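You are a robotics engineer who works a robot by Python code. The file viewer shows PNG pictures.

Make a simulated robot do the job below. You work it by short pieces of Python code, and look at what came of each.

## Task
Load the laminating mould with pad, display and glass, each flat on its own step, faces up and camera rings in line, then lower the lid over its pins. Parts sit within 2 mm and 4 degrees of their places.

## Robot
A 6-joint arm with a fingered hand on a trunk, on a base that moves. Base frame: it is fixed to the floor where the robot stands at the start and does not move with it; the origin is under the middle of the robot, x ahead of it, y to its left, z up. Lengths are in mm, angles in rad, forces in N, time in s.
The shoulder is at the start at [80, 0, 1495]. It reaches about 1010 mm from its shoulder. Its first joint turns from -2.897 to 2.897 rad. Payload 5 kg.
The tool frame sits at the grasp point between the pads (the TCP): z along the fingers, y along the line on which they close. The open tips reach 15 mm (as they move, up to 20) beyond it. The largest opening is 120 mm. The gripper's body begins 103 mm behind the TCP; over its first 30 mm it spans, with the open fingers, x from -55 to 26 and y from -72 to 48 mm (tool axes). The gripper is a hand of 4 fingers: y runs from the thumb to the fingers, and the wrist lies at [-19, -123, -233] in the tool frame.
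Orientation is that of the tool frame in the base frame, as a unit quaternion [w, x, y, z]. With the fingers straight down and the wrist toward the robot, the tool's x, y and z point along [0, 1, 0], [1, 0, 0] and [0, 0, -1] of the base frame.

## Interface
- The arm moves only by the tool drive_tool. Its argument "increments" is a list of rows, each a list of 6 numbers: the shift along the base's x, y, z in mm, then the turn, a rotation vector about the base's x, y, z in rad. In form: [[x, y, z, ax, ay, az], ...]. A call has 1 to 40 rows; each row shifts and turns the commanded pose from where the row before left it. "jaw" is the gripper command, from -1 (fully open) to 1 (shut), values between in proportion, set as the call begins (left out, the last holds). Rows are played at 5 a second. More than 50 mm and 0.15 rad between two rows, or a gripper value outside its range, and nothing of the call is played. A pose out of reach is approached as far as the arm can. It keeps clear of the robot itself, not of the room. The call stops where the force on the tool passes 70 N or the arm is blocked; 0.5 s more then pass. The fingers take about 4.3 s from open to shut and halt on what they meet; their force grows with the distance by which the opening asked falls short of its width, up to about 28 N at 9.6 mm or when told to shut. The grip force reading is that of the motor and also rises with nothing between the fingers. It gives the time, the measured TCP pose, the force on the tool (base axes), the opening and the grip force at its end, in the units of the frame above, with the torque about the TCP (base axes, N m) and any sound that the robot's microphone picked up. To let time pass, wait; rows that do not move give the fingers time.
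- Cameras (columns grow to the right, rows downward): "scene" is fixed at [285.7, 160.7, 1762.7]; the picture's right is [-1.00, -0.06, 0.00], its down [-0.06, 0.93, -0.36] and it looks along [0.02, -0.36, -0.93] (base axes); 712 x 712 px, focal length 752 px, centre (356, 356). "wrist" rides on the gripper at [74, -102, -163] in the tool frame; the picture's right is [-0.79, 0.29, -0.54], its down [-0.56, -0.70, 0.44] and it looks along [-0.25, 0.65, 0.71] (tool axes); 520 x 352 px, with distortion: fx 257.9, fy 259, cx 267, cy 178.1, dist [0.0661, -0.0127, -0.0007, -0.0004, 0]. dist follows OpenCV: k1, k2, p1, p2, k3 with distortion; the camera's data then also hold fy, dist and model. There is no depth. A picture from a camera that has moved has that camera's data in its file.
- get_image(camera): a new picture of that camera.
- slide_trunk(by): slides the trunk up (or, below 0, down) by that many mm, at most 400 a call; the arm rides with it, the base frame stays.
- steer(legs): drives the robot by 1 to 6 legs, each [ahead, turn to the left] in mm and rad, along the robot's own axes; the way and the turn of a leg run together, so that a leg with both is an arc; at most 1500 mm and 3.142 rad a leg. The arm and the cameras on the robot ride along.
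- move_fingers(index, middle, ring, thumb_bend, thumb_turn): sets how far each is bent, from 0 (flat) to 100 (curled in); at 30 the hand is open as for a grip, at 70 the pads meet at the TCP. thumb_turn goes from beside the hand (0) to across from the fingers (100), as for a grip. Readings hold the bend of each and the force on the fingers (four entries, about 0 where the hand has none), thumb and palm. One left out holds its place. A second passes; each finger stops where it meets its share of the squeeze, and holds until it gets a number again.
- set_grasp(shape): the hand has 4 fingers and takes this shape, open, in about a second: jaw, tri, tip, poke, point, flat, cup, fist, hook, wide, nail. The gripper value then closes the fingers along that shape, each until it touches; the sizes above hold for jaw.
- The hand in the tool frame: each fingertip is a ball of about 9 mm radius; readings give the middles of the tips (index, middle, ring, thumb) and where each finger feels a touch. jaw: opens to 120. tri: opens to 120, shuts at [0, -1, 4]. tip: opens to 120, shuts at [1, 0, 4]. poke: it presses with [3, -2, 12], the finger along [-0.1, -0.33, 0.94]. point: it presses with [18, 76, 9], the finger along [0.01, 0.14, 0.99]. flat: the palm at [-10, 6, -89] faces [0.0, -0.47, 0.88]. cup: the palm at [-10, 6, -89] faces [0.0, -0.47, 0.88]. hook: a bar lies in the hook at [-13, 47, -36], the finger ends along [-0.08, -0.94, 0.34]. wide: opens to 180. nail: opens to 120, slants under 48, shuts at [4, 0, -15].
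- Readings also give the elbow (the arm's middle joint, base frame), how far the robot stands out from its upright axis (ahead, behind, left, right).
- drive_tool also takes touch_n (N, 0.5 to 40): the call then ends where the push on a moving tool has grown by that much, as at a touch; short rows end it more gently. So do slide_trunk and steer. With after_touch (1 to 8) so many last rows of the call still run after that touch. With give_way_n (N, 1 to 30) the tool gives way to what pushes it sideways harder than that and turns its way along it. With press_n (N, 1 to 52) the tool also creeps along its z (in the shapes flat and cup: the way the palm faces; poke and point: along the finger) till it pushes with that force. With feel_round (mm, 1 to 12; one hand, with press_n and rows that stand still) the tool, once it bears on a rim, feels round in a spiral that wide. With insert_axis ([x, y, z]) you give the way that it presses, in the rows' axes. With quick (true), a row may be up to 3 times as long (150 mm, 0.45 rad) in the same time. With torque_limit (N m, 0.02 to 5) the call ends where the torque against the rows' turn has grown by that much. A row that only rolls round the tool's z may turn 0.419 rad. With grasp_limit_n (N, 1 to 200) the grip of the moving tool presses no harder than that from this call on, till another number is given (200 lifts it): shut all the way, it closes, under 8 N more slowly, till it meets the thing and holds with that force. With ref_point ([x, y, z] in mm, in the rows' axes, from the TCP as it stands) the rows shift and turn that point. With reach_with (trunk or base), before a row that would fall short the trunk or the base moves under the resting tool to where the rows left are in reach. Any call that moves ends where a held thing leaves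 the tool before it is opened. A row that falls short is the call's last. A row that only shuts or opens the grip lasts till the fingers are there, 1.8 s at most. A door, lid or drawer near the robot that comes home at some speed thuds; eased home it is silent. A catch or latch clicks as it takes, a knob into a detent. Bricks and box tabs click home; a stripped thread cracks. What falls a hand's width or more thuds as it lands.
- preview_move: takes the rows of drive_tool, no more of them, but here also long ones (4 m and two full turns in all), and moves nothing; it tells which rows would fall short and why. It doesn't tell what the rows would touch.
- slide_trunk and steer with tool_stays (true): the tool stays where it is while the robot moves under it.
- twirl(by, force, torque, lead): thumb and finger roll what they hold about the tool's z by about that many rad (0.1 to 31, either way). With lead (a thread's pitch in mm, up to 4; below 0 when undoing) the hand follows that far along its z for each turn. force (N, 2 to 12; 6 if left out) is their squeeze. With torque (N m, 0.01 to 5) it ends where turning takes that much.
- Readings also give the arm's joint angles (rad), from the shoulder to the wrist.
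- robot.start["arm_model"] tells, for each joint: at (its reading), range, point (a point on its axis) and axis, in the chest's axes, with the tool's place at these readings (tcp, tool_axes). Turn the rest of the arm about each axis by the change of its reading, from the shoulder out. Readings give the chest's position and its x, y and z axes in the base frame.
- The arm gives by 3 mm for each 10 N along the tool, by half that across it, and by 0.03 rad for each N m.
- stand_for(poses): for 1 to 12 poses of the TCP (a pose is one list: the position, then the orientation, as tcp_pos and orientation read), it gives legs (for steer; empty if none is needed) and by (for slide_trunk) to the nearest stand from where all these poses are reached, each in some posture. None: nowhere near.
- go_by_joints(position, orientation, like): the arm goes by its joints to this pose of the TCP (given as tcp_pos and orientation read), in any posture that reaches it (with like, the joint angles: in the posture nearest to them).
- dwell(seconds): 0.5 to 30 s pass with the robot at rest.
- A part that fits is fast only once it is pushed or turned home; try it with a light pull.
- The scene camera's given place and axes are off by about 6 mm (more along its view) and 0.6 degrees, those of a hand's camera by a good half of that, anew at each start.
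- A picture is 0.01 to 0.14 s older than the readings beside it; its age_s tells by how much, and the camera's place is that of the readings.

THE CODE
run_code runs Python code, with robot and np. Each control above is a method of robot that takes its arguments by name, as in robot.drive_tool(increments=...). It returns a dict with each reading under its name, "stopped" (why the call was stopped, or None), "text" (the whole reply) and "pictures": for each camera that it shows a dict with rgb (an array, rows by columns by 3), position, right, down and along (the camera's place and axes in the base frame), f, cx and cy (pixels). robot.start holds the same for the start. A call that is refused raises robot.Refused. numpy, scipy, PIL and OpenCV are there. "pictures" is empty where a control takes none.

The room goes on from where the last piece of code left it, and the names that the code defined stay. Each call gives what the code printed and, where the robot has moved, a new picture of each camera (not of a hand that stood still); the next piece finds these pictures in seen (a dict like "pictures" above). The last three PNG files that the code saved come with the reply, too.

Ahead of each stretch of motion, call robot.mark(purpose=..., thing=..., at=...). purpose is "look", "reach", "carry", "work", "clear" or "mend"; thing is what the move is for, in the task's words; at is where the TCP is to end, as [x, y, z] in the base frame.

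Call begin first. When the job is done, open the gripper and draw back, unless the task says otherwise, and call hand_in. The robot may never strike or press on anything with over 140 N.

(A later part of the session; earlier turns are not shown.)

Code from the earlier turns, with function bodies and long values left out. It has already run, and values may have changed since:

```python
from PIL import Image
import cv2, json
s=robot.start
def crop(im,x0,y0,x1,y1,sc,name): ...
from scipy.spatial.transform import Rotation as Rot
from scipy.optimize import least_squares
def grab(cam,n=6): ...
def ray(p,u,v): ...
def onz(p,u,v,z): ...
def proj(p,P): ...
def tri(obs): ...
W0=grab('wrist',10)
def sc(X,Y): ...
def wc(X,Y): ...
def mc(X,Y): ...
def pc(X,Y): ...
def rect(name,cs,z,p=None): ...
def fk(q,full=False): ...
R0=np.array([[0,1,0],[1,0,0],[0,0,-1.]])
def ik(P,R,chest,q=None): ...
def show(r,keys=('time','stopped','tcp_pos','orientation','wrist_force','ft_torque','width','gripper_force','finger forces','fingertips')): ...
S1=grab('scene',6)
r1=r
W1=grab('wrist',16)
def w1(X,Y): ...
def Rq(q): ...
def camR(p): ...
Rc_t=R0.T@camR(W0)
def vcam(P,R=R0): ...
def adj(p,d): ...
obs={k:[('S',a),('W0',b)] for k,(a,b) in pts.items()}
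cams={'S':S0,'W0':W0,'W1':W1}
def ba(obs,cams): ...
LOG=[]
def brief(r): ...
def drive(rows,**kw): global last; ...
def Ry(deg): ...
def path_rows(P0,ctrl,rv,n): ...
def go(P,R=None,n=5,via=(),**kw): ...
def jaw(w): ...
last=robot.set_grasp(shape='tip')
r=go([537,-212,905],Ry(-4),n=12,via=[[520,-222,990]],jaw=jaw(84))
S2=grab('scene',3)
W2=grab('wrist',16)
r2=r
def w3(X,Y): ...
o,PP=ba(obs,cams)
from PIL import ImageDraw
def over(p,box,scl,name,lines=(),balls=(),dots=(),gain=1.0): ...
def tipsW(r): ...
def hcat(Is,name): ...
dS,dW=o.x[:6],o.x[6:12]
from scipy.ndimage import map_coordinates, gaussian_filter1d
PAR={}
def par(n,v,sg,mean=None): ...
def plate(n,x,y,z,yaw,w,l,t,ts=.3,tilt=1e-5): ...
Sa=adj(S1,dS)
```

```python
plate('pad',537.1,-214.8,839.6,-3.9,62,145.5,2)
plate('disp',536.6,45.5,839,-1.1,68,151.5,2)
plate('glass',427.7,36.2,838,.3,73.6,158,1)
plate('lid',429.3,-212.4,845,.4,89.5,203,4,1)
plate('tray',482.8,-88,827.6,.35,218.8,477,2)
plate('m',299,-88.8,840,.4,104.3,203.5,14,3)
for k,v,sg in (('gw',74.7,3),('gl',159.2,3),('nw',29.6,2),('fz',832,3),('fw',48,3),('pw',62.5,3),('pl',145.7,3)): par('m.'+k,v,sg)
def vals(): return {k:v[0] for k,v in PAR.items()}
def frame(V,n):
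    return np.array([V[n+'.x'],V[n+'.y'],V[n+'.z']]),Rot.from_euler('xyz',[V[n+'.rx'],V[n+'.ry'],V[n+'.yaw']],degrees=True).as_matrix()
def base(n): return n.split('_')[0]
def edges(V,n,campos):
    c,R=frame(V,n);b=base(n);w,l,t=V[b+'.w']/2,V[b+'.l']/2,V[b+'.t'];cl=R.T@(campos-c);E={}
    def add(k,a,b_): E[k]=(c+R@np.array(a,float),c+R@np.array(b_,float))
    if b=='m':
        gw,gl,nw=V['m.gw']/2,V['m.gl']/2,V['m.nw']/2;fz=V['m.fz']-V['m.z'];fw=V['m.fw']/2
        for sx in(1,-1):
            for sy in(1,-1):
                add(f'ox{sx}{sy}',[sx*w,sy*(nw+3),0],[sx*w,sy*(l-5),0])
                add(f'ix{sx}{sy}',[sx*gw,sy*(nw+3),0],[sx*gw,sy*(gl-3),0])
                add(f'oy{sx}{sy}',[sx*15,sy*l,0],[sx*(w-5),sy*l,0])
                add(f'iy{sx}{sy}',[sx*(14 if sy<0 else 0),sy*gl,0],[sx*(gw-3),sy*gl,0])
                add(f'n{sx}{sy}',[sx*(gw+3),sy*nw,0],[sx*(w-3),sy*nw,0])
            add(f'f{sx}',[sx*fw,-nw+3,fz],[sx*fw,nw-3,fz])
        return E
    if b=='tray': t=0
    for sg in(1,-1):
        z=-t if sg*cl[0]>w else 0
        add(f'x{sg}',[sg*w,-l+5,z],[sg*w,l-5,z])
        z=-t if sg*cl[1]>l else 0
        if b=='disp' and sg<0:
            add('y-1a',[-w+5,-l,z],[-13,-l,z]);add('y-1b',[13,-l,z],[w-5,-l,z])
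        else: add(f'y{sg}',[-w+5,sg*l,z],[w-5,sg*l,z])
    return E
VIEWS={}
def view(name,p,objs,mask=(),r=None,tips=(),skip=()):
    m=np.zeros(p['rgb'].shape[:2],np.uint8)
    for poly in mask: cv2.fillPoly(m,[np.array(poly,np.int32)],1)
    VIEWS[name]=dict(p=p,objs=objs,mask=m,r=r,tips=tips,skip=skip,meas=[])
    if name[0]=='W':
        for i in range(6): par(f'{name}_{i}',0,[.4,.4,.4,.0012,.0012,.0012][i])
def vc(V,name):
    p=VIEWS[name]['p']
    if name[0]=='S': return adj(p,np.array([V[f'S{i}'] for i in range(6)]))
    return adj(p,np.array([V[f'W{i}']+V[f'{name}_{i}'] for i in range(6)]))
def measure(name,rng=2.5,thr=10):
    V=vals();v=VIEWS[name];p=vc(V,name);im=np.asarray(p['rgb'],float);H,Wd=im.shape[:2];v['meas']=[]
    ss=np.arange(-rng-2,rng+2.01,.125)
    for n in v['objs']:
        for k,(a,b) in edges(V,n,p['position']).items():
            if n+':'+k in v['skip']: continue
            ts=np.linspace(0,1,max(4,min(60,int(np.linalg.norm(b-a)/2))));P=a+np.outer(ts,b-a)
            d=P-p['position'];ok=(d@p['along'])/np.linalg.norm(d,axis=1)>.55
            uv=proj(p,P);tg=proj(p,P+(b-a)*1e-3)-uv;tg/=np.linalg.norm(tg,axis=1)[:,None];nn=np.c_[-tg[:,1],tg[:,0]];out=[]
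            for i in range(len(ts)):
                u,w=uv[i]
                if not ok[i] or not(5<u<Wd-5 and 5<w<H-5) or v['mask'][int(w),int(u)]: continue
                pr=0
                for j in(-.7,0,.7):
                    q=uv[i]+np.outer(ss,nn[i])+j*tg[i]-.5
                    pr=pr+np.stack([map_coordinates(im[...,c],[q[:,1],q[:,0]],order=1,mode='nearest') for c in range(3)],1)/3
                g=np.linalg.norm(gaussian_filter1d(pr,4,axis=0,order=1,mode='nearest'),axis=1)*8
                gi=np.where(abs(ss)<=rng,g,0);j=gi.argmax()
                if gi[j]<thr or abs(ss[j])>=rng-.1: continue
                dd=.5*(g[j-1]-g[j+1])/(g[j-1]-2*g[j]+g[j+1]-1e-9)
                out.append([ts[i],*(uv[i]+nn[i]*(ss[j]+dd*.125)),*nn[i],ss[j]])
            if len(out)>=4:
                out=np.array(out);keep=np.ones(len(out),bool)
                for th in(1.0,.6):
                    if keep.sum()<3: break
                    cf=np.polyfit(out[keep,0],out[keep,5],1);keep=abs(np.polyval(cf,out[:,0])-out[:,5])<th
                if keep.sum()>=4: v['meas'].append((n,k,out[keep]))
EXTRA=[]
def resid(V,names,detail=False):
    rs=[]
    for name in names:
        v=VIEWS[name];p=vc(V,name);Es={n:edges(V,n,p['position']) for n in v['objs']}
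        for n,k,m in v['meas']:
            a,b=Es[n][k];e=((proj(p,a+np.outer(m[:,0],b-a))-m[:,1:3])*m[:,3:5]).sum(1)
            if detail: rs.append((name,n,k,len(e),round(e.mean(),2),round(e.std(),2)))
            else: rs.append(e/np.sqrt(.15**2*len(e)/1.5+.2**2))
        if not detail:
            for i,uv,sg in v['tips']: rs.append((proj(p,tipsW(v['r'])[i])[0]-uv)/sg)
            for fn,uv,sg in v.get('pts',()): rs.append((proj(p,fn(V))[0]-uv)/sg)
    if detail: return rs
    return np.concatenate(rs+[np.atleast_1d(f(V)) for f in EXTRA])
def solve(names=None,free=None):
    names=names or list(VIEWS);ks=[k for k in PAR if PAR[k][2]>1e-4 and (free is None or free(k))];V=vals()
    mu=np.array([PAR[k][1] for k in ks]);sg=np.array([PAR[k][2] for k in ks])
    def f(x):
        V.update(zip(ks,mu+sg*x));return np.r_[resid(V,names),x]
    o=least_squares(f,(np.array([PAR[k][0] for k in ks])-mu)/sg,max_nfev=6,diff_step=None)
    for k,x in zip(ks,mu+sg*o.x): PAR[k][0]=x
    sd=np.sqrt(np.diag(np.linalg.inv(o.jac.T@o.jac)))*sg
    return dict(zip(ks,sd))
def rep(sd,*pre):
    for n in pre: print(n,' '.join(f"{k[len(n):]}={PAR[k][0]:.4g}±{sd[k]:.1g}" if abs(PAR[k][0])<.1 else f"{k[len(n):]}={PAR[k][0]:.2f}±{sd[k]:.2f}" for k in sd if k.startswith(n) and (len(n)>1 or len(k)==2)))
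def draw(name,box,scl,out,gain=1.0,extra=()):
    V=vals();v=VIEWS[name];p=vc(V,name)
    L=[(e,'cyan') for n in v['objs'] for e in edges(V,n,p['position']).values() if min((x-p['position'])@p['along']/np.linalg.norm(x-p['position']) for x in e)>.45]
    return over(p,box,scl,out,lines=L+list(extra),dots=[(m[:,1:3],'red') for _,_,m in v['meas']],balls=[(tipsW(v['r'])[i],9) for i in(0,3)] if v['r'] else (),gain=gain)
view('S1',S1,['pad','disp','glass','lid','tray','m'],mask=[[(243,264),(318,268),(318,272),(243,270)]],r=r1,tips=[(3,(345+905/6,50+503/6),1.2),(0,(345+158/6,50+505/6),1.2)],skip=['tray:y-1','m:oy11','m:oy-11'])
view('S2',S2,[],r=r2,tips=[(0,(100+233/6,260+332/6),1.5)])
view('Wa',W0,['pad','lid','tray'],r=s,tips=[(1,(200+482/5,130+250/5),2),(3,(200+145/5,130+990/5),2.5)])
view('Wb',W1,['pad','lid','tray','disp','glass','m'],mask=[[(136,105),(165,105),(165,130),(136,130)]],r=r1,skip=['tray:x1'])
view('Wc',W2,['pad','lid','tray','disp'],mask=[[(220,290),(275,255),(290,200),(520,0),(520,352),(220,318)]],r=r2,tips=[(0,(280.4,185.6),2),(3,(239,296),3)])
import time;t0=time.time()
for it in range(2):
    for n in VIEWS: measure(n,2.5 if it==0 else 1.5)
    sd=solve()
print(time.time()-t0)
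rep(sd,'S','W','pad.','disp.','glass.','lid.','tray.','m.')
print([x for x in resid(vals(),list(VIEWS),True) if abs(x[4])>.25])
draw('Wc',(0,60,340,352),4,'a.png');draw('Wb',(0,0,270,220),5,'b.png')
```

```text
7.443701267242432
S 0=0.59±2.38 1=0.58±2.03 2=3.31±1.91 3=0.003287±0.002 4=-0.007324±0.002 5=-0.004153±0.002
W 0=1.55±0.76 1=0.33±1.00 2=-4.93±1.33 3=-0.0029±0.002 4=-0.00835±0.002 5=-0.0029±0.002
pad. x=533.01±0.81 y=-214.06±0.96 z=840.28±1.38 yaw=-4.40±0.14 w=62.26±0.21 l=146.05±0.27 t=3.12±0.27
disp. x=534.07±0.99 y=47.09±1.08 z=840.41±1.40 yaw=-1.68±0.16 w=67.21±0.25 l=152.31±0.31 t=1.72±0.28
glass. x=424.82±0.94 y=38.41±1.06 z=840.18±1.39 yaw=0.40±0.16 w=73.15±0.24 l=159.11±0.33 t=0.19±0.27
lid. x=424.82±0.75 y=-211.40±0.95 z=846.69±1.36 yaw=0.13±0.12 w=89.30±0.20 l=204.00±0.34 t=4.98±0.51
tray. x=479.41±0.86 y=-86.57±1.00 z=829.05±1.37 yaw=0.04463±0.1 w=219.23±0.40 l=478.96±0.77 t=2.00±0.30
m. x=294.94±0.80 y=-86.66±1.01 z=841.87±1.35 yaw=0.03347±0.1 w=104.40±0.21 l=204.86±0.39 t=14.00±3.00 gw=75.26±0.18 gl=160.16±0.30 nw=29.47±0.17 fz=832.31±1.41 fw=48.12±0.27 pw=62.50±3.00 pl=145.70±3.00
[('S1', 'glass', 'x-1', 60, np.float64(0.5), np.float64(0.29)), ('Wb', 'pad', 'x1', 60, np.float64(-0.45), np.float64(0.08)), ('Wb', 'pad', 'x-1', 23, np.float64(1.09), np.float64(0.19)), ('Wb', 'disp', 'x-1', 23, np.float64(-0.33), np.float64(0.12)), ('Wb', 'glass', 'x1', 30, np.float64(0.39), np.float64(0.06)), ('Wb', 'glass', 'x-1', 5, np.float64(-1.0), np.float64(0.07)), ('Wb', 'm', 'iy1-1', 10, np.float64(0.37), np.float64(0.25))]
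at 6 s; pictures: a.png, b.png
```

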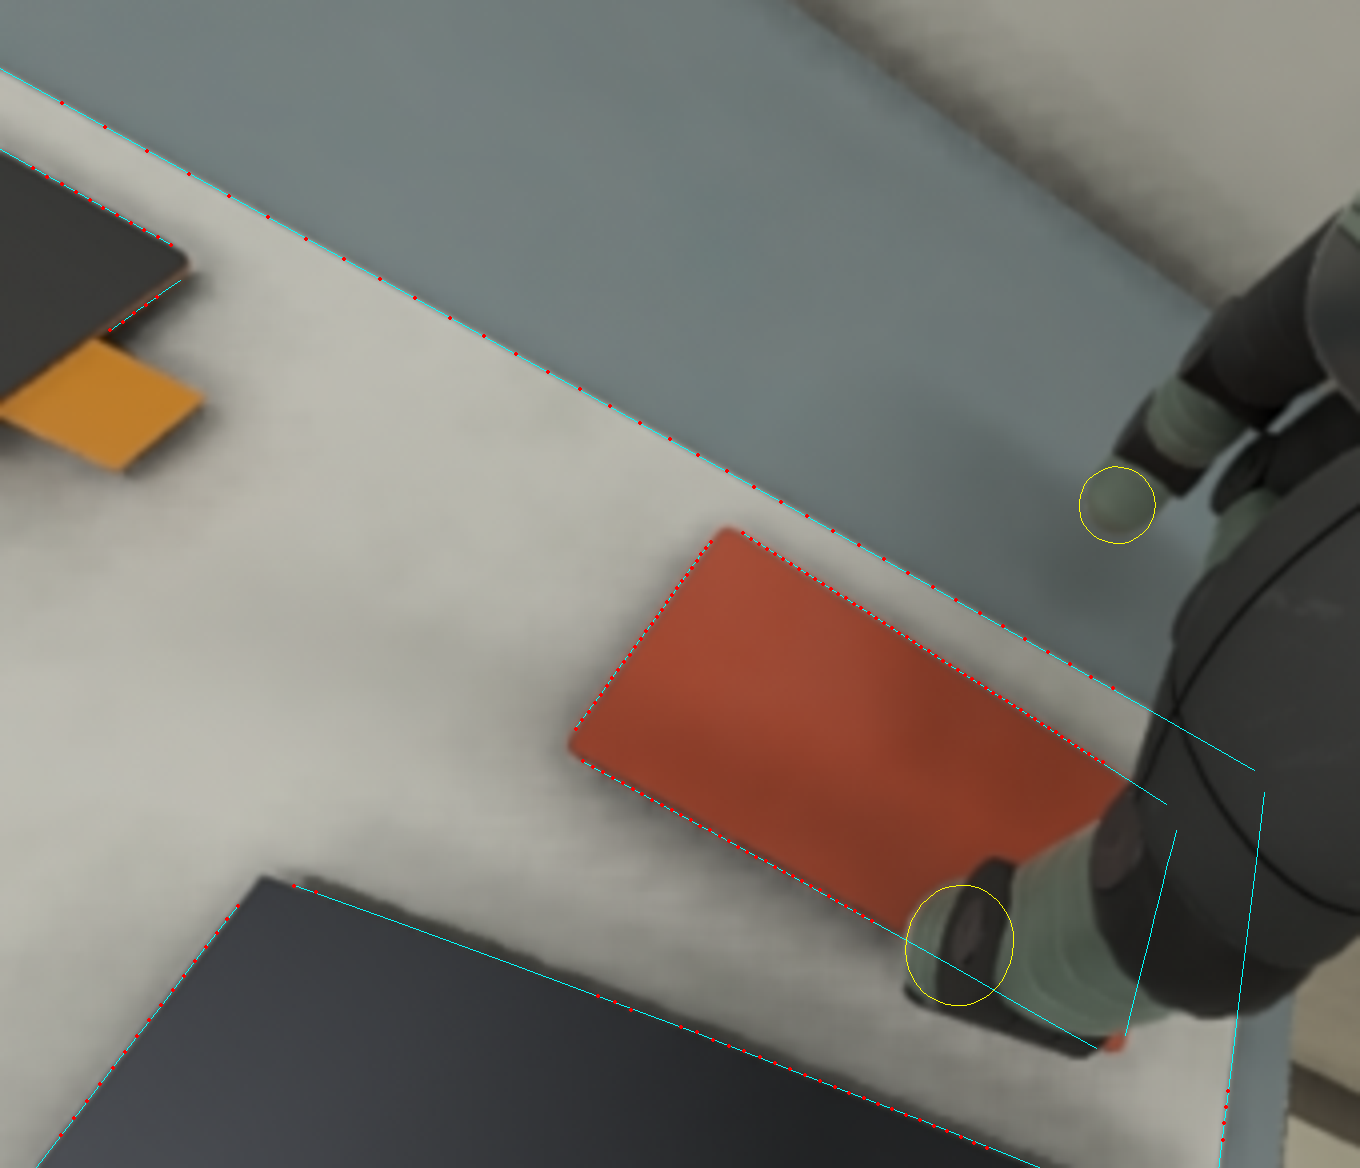

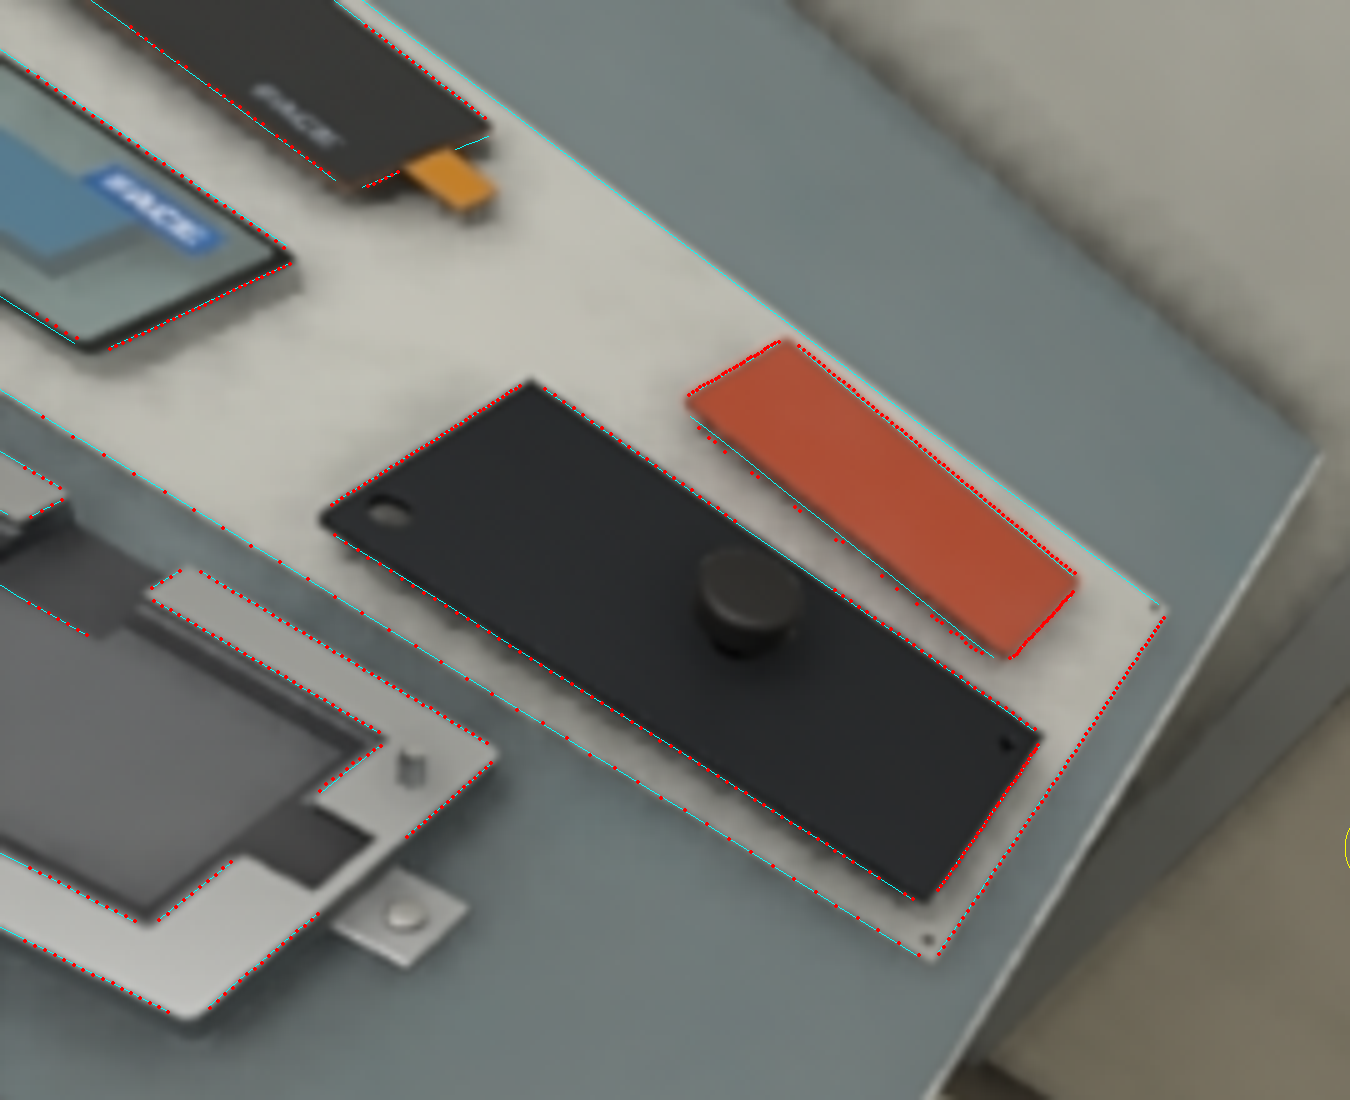

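```python
import inspect
def measure(name,rng=2.5,thr=8):
    V=vals();v=VIEWS[name];p=vc(V,name);im=np.asarray(p['rgb'],float);H,Wd=im.shape[:2];v['meas']=[]
    ss=np.arange(-rng-2,rng+2.01,.125);lum=im.mean(2);red=im[...,0]-im[...,1]
    for n in v['objs']:
        cen=frame(V,n)[0];bn=base(n)
        for k,(a,b) in edges(V,n,p['position']).items():
            if n+':'+k in v['skip']: continue
            ts=np.linspace(0,1,max(4,min(60,int(np.linalg.norm(b-a)/1.5))));P=a+np.outer(ts,b-a)
            d=P-p['position'];ok=(d@p['along'])/np.linalg.norm(d,axis=1)>.55
            uv=proj(p,P);tg=proj(p,P+(b-a)*1e-3)-uv;tg/=np.linalg.norm(tg,axis=1)[:,None];nn=np.c_[-tg[:,1],tg[:,0]];out=[]
            e=(b-a)/np.linalg.norm(b-a);ow=np.cross(e,[0,0,1]);ow*=np.sign(ow@(a-cen))
            nn*=np.sign(((proj(p,P+ow*.1)-uv)*nn).sum(1))[:,None]   # outward
            ch,pol=lum,1
            if bn=='pad': ch,pol=red,-1
            if bn=='tray' or (bn=='m' and k[0] in 'of'): pol=-1
            for i in range(len(ts)):
                u,w=uv[i]
                if not ok[i] or not(5<u<Wd-5 and 5<w<H-5) or v['mask'][int(w),int(u)]: continue
                if 'occ' in v and v['occ'](V,n,P[i],p): continue
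                pr=0
                for j in(-.7,0,.7):
                    q=uv[i]+np.outer(ss,nn[i])+j*tg[i]-.5
                    pr=pr+map_coordinates(ch,[q[:,1],q[:,0]],order=1,mode='nearest')/3
                g=pol*gaussian_filter1d(pr,4,order=1,mode='nearest')*8
                gi=np.where(abs(ss)<=rng,g,0);j=gi.argmax()
                if gi[j]<thr or abs(ss[j])>=rng-.1: continue
                dd=.5*(g[j-1]-g[j+1])/(g[j-1]-2*g[j]+g[j+1]-1e-9)
                out.append([ts[i],*(uv[i]+nn[i]*(ss[j]+dd*.125)),*nn[i],ss[j]])
            if len(out)>=4:
                out=np.array(out);keep=np.ones(len(out),bool)
                for th in(1.0,.6):
                    if keep.sum()<3: break
                    cf=np.polyfit(out[keep,0],out[keep,5],1);keep=abs(np.polyval(cf,out[:,0])-out[:,5])<th
                if keep.sum()>=4: v['meas'].append((n,k,out[keep]))
VIEWS['Wb']['skip']=['tray:x1','pad:x-1','disp:x-1','disp:y-1a','disp:y-1b','glass:x-1']
VIEWS['Wc']['skip']=['disp:y-1a','disp:y-1b','lid:x1']
VIEWS['S1']['skip']=['tray:y-1','disp:x-1']
for it in range(2):
    for n in VIEWS: measure(n,2.0 if it==0 else 1.5)
    sd=solve()
rep(sd,'S','W','pad.','disp.','glass.','lid.','tray.','m.')
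print([x for x in resid(vals(),list(VIEWS),True) if abs(x[4])>.22])
V=vals();Wb=vc(V,'Wb');Sa=vc(V,'S1');Wa=vc(V,'Wa')
def onx(p,u,v,x):
    o,d=ray(p,u,v); return o+d*(x-o[0])/d[0]
print('notch floor',onx(Wb,*w1(80,528),V['m.x']+V['m.w']/2),onx(Wb,*w1(155,569),V['m.x']+V['m.w']/2))
C={'S':Sa,'W0':Wa,'W1':Wb,'W2':vc(V,'Wc')}
for k in('table','table2','tab1','tab2','fl','knob','hole','fx1','fx2'): print(k,tri([(C[c],*uv) for c,uv in obs[k]]))
over(Wb,(0,85,110,210),10,'a.png',gain=1.5)
```

```text
S 0=3.07±2.42 1=0.22±2.05 2=4.10±1.97 3=0.003118±0.002 4=-0.009857±0.003 5=-0.004883±0.002
W 0=1.66±0.77 1=0.28±1.00 2=-3.97±1.34 3=-0.003888±0.002 4=-0.009505±0.002 5=-0.002217±0.002
pad. x=532.92±0.82 y=-214.11±0.96 z=841.02±1.43 yaw=-4.27±0.14 w=61.46±0.23 l=145.40±0.30 t=1.99±0.29
disp. x=533.58±2.71 y=47.03±1.09 z=840.23±1.60 yaw=-1.57±0.19 w=67.90±4.96 l=152.22±0.36 t=2.00±0.30
glass. x=424.29±0.95 y=38.27±1.07 z=840.10±1.44 yaw=0.06995±0.2 w=73.90±0.26 l=158.81±0.35 t=0.92±0.29
lid. x=424.93±0.75 y=-211.58±0.94 z=846.54±1.42 yaw=0.13±0.13 w=89.23±0.26 l=203.59±0.41 t=5.41±0.54
tray. x=479.32±0.86 y=-86.60±1.00 z=828.89±1.39 yaw=0.10±0.12 w=219.22±0.42 l=478.67±0.86 t=2.00±0.30
m. x=294.83±0.80 y=-86.90±1.02 z=842.33±1.38 yaw=0.09627±0.1 w=104.28±0.22 l=204.37±0.39 t=14.00±3.00 gw=75.13±0.18 gl=159.92±0.32 nw=29.43±0.17 fz=833.22±1.45 fw=48.05±0.26 pw=62.50±3.00 pl=145.70±3.00
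[('Wb', 'm', 'iy1-1', 13, np.float64(0.35), np.float64(0.26))]
notch floor [346.973 -72.21  828.365] [346.973 -91.585 830.086]
table (array([ 772.683, -349.662,  823.022]), [np.float64(0.4464480322607345), np.float64(0.7683273795680241), np.float64(0.94838405510447)])
table2 (array([ 212.393, -345.913,  832.168]), [np.float64(0.13927331341152588), np.float64(0.13927331341154406)])
tab1 (array([ 306.234, -210.101,  829.987]), [np.float64(0.05491247555162954), np.float64(0.05491247555142341)])
tab2 (array([ 283.172, -210.272,  830.426]), [np.float64(0.04102283277866161), np.float64(0.04102283277865307)])
fl (array([ 319.198, -101.643,  834.342]), [np.float64(0.07302428837868596), np.float64(0.0730242883786534)])
knob (array([ 424.521, -211.215,  877.675]), [np.float64(0.20972678390364177), np.float64(0.8092548207512598), np.float64(0.6900746175601751)])
hole (array([ 454.912, -303.06 ,  847.402]), [np.float64(0.3507417526067062), np.float64(0.18986219717372912), np.float64(0.2603423110662783)])
fx1 (array([540.104, -48.99 , 839.773]), [np.float64(0.3731456871052629), np.float64(0.5369419300912784), np.float64(0.655300367642051)])
fx2 (array([521.115, -48.926, 838.878]), [np.float64(0.11429823336803772), np.float64(0.293696509374796), np.float64(0.3295162544057871)])
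at 6 s; pictures: a.png
```

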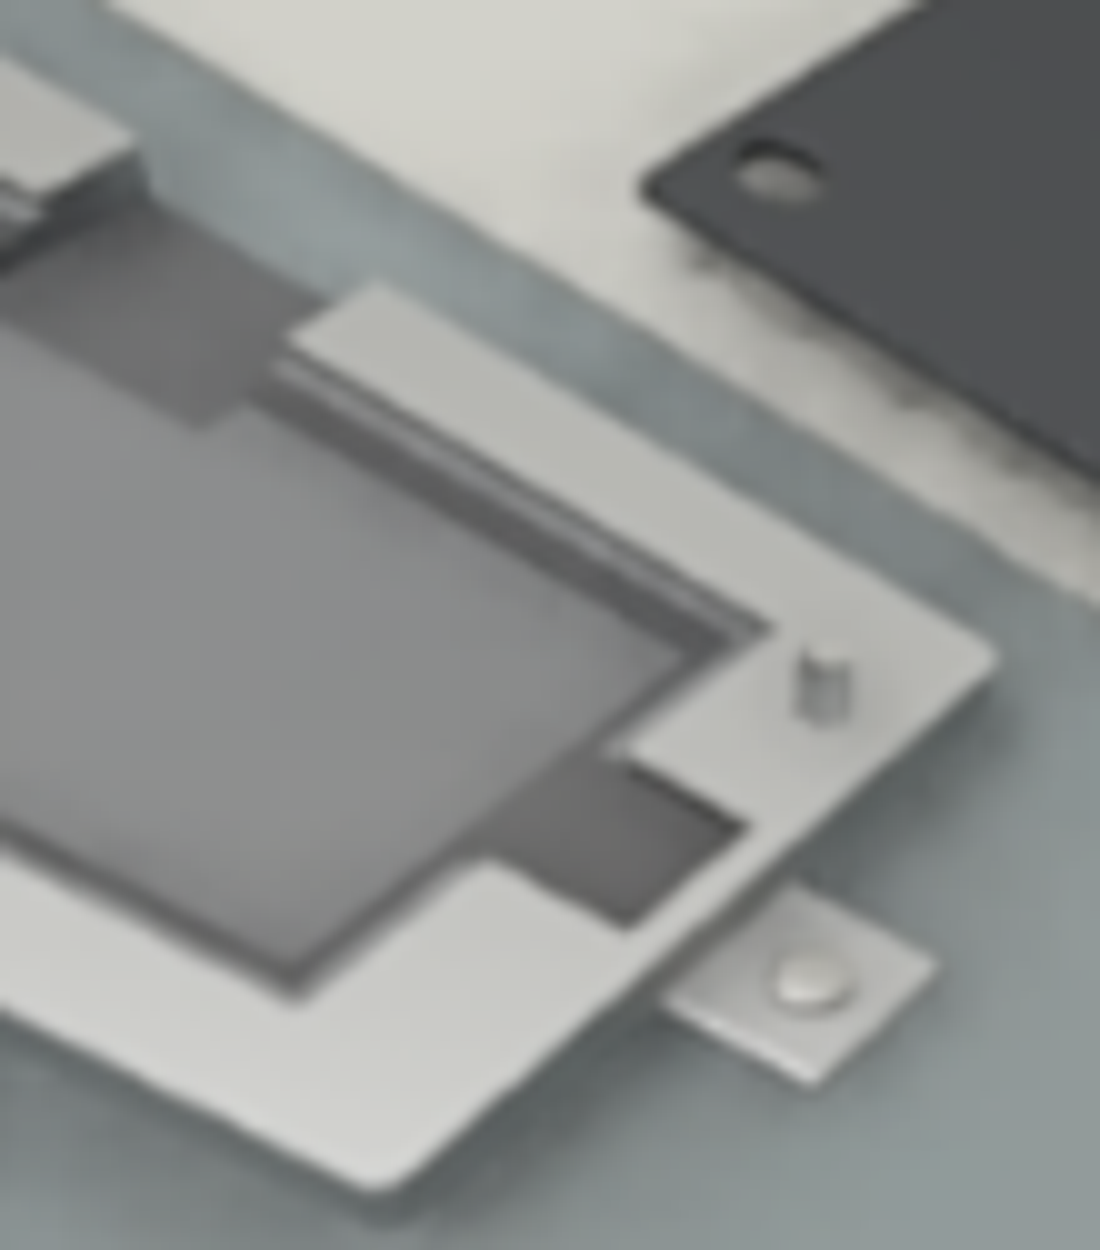

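```python
robot.mark(purpose="reach",thing="pad",at=[533,-214,843])
r=go([533.5,-214.5,850],Ry(-4.3),n=5,via=[[533.5,-214.5,875]],jaw=jaw(72));brief(r)
W3=grab('wrist',16);S3=grab('scene',3);r3=r
print(W3['position']-Rq(r['orientation'])@np.array([74,-102.3,-163.4]))
crop(W3['rgb'],0,0,520,352,3,'w.png')
```

```text
t 7.4 stop None tcp [534.3, -214.2, 852.1] rot(deg) [ 0.08  0.08 -4.3 ] F [-0.5, 0.4, 0.3] T [0.0, -0.05, 0.03] w 69.4 g 0.0 ff [0.0, 0.0, 0.0, 0.0, 0.0, 0.0] tips [[0.3, 44.9, 4.4], [-11.0, -3.7, -55.1], [-32.9, -8.5, -65.0], [-0.3, -46.6, 3.4]]
[ 533.747 -214.416  850.95 ]
at 7 s; pictures: scene, wrist, w.png
```

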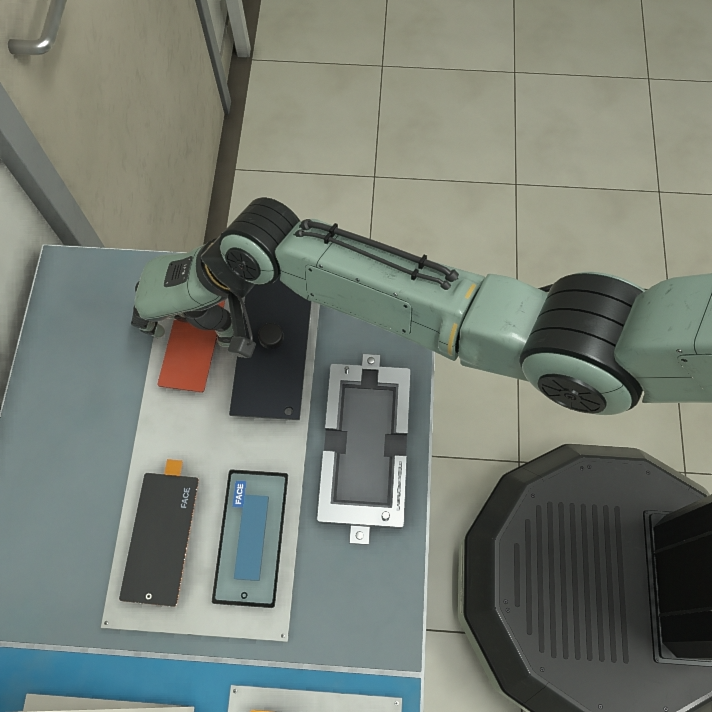

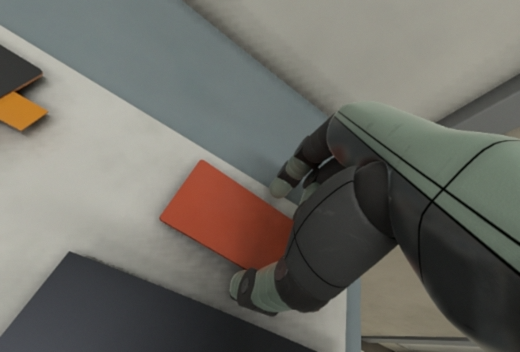

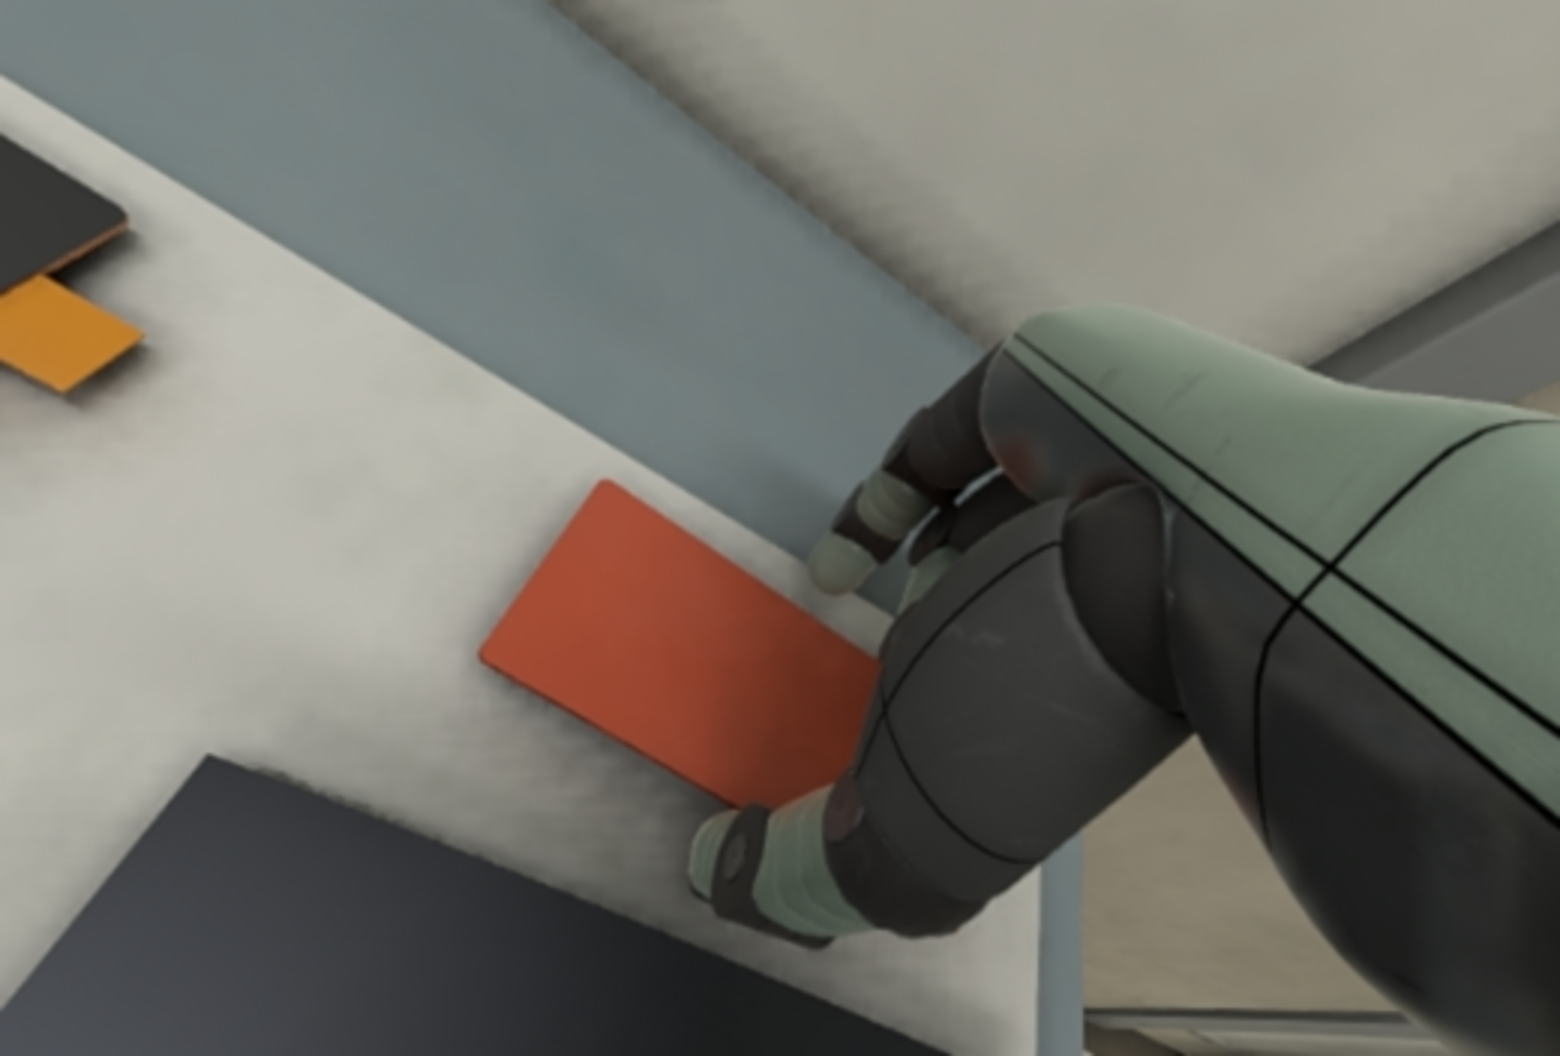

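```python
HAND=[[(222,290),(228,266),(272,255),(288,212),(300,190),(335,95),(520,95),(520,352),(400,352),(400,262),(335,305),(312,320),(268,322),(226,305)],[(264,188),(300,130),(335,105),(335,165),(284,203),(270,203)]]
view('Wd',W3,['pad','lid','tray','disp'],mask=HAND,r=r3,skip=['disp:y-1a','disp:y-1b','lid:x1'])
VIEWS['S1']['skip']=['tray:y-1']
for it in range(2):
    for n in VIEWS: measure(n,2.0 if it==0 else 1.5)
    sd=solve()
rep(sd,'S','W','pad.','disp.','glass.','lid.','tray.','m.')
print([x for x in resid(vals(),list(VIEWS),True) if abs(x[4])>.22])
r=drive([[0,0,-2,0,0,0]]*2+[[0,0,-1,0,0,0]]*9,touch_n=2);show(r)
W4=grab('wrist',16);r4=r
def tcpcam(p):
    R=camR(p)@Rc_t.T
    return p['position']-R@np.array([74,-102.3,-163.4]),np.degrees(Rot.from_matrix(R@R0.T).as_rotvec())
print(tcpcam(W4))
```

```text
S 0=3.13±2.38 1=0.16±2.04 2=3.68±1.89 3=0.002938±0.002 4=-0.01±0.002 5=-0.004403±0.002
W 0=1.60±0.73 1=0.21±0.96 2=-4.08±1.33 3=-0.00428±0.002 4=-0.009158±0.001 5=-0.001571±0.002
pad. x=533.17±0.77 y=-214.23±0.95 z=840.69±1.38 yaw=-4.31±0.13 w=61.50±0.22 l=145.52±0.27 t=1.95±0.28
disp. x=534.21±1.00 y=47.08±1.06 z=839.63±1.46 yaw=-1.62±0.17 w=67.64±0.27 l=152.39±0.32 t=2.00±0.30
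glass. x=424.57±0.91 y=38.39±1.05 z=839.73±1.38 yaw=0.0431±0.2 w=73.96±0.25 l=158.94±0.32 t=0.91±0.28
lid. x=425.10±0.73 y=-211.65±0.94 z=846.20±1.37 yaw=0.10±0.13 w=89.30±0.24 l=203.72±0.37 t=5.42±0.54
tray. x=479.58±0.82 y=-86.59±0.99 z=828.53±1.33 yaw=0.0781±0.1 w=219.42±0.36 l=479.05±0.75 t=2.00±0.30
m. x=294.95±0.78 y=-86.81±1.01 z=842.01±1.34 yaw=0.07081±0.1 w=104.35±0.20 l=204.51±0.35 t=14.00±3.00 gw=75.19±0.17 gl=160.03±0.29 nw=29.45±0.16 fz=832.89±1.40 fw=48.08±0.26 pw=62.50±3.00 pl=145.70±3.00
[('Wb', 'm', 'iy1-1', 13, np.float64(0.35), np.float64(0.26))]
time: 9.8
tcp_pos: [533.6, -212.3, 840.7]
orientation: [0.0, 0.733, 0.68, 0.0]
wrist_force: [-0.7, 0.2, 1.6]
ft_torque: [0.0, -0.05, -0.02]
width: 71.0
gripper_force: 0.0
shape: tip
bend: [46.0, 93.0, 95.0, 47.0, 100.0]
finger forces: [1.3, 0.0, 0.0, 0.1, 0.0, 0.1]
fingertips: [[0.0, 45.0, 4.8], [-11.0, -3.7, -55.1], [-32.9, -8.5, -65.0], [-0.3, -46.6, 3.4]]
touch: [[2.9, 49.2, 14.7], -, -, -]
joint angles: [0.4, 0.557, 0.0, 0.846, 0.272, -0.799, -0.454]
elbow: [107.7, -98.6, 1165.9]
joints allow a turn about the tool's z of: [1.222, -0.524]
trunk travel left (down, up): [-774.0, 66.0]
robot x, y, heading: [-205.6, -1.2, -0.002]
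stands out: [803.0, 296.0, 338.0, 338.0]
chest position: [-201.2, -0.2, 1495.4]
chest axes: [[1.0, 0.0, 0.0001], [0.0, 1.0, 0.0], [-0.0001, 0.0, 1.0]]
stopped in row 9: the force on the tool changed by as much as was asked; the commanded pose now lies on the row's line, as far along as the tool got
(array([ 533.791, -213.354,  840.781]), array([ 0.091, -0.06 , -4.267]))
at 10 s; pictures: scene, wrist
```

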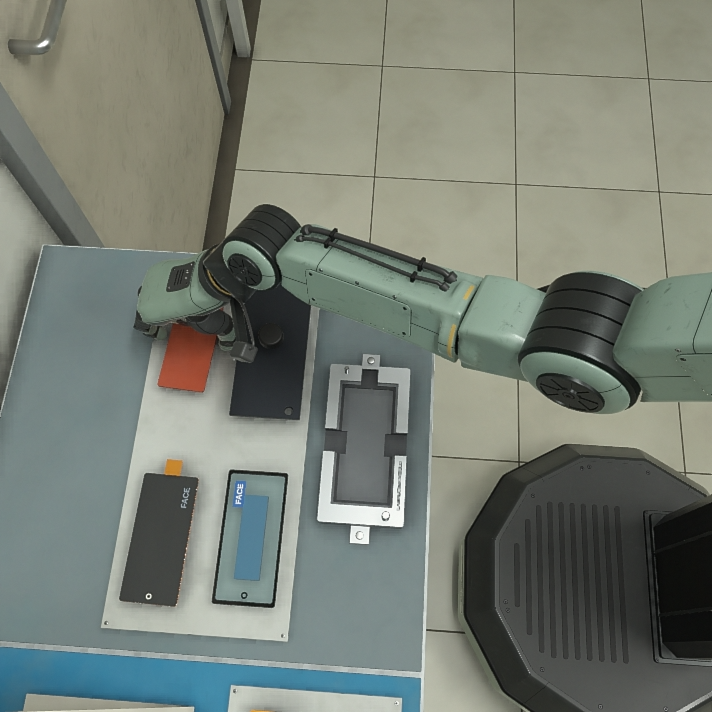

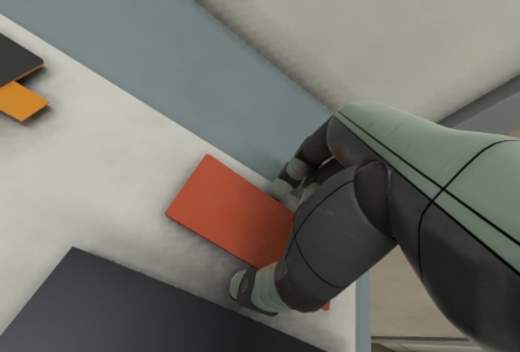

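```python
view('We',W4,['pad','lid','tray','disp'],mask=HAND,r=r4,skip=['disp:y-1a','disp:y-1b','lid:x1'])
PCT=np.array([74,-102.3,-163.4])
def toolpose(V,name):
    p=adj(VIEWS[name]['p'],np.array([V[f'{name}_{i}'] for i in range(6)]));R=camR(p)@Rc_t.T
    return p['position']-R@PCT,R
EXTRA[:]=[lambda V:(toolpose(V,'We')[0][2]-13.7-V['tray.z'])/.5]
for it in range(2):
    for n in VIEWS: measure(n,2.0 if it==0 else 1.5)
    sd=solve()
rep(sd,'S','W','pad.','disp.','glass.','lid.','tray.','m.')
V=vals()
for n in('Wc','Wd','We'):
    P,R=toolpose(V,n);print(n,P,R.T@(frame(V,'pad')[0]-P))
draw('We',(140,120,380,340),5,'a.png')
```

```text
S 0=3.38±2.36 1=0.01269±2 2=3.50±1.56 3=0.002683±0.002 4=-0.0104±0.002 5=-0.004197±0.002
W 0=1.48±0.70 1=0.47±0.72 2=-3.80±0.77 3=-0.004408±0.002 4=-0.008595±0.001 5=-0.001544±0.002
pad. x=533.59±0.71 y=-214.49±0.80 z=839.85±0.65 yaw=-4.30±0.13 w=61.61±0.21 l=145.68±0.25 t=1.95±0.28
disp. x=534.67±0.94 y=47.10±0.94 z=838.75±0.77 yaw=-1.63±0.16 w=67.73±0.26 l=152.58±0.30 t=2.00±0.30
glass. x=424.88±0.87 y=38.41±0.93 z=838.86±0.70 yaw=0.03714±0.2 w=74.05±0.25 l=159.12±0.30 t=0.91±0.28
lid. x=425.39±0.68 y=-211.89±0.79 z=845.37±0.68 yaw=0.09059±0.1 w=89.41±0.24 l=203.91±0.35 t=5.44±0.53
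tray. x=479.98±0.76 y=-86.71±0.86 z=827.65±0.53 yaw=0.07296±0.1 w=219.73±0.32 l=479.59±0.69 t=2.00±0.30
m. x=295.10±0.75 y=-86.90±0.88 z=841.18±0.64 yaw=0.06492±0.1 w=104.46±0.19 l=204.71±0.33 t=14.00±3.00 gw=75.27±0.17 gl=160.18±0.28 nw=29.48±0.16 fz=832.08±0.83 fw=48.13±0.26 pw=62.50±3.00 pl=145.70±3.00
Wc [ 539.152 -212.884  905.696] [-1.969 -5.241 65.863]
Wd [ 533.655 -214.65   851.067] [ 0.158 -0.058 11.217]
We [ 533.204 -213.442  841.286] [-1.014  0.464  1.436]
at 10 s; pictures: a.png
```

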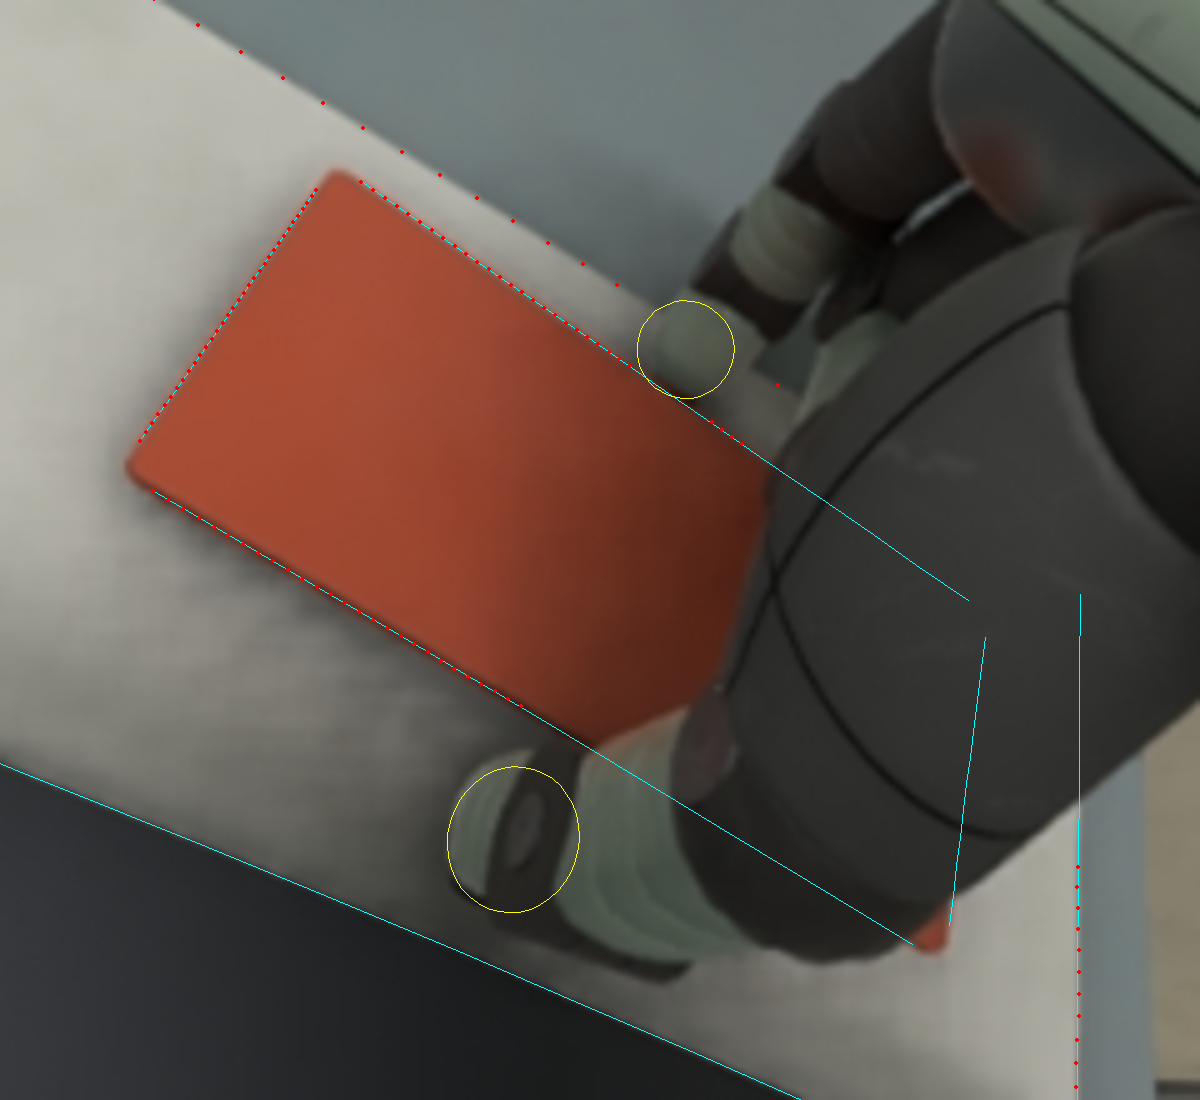

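```python
r=drive([[1,-.7,3.3,0,0,0]]);brief(r)
r=drive([[0,0,0,0,0,0]]*2,jaw=1,grasp_limit_n=6);show(r)
W5=grab('wrist',12);r5=r;print(tcpcam(W5))
crop(W5['rgb'],140,120,380,340,5,'w.png')
```

```text
t 10.4 stop None tcp [532.4, -213.3, 841.6] rot(deg) [ 0.08  0.08 -4.3 ] F [-0.3, 0.1, -0.5] T [-0.02, -0.01, 0.0] w 73.2 g 0.0 ff [0.0, 0.0, 0.1, 0.0, 0.0, 0.0] tips [[-0.2, 46.2, 5.4], [-11.0, -3.7, -55.1], [-32.9, -8.5, -65.0], [-0.3, -46.6, 3.4]]
time: 12.1
tcp_pos: [533.2, -213.2, 843.7]
orientation: [-0.001, 0.733, 0.68, 0.0]
wrist_force: [0.0, -0.7, 1.2]
mean force: [0.16, 0.14, 0.27]
ft_torque: [0.01, 0.03, -0.01]
width: 57.5
gripper_force: 6.8
shape: tip
bend: [50.0, 98.0, 100.0, 51.0, 100.0]
finger forces: [5.5, 0.0, 0.0, 0.0, 5.0, 0.1]
fingertips: [[0.6, 38.3, 3.3], [-11.6, -4.6, -64.9], [-33.2, -7.0, -73.9], [-0.1, -38.0, 2.2]]
touch: [[-0.3, 31.6, 5.0], -, -, [0.6, -30.0, 6.7]]
joint angles: [0.4, 0.553, 0.0, 0.86, 0.269, -0.813, -0.449]
elbow: [105.6, -96.9, 1170.8]
joints allow a turn about the tool's z of: [1.222, -0.524]
trunk travel left (down, up): [-774.0, 66.0]
robot x, y, heading: [-205.6, -1.2, -0.002]
stands out: [802.0, 296.0, 338.0, 338.0]
chest position: [-201.1, -0.3, 1495.4]
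chest axes: [[1.0, 0.0, 0.0], [0.0, 1.0, 0.0], [0.0, 0.0, 1.0]]
(array([ 533.261, -213.215,  844.108]), array([ 0.027,  0.09 , -4.263]))
at 12 s; pictures: scene, wrist, w.png
```

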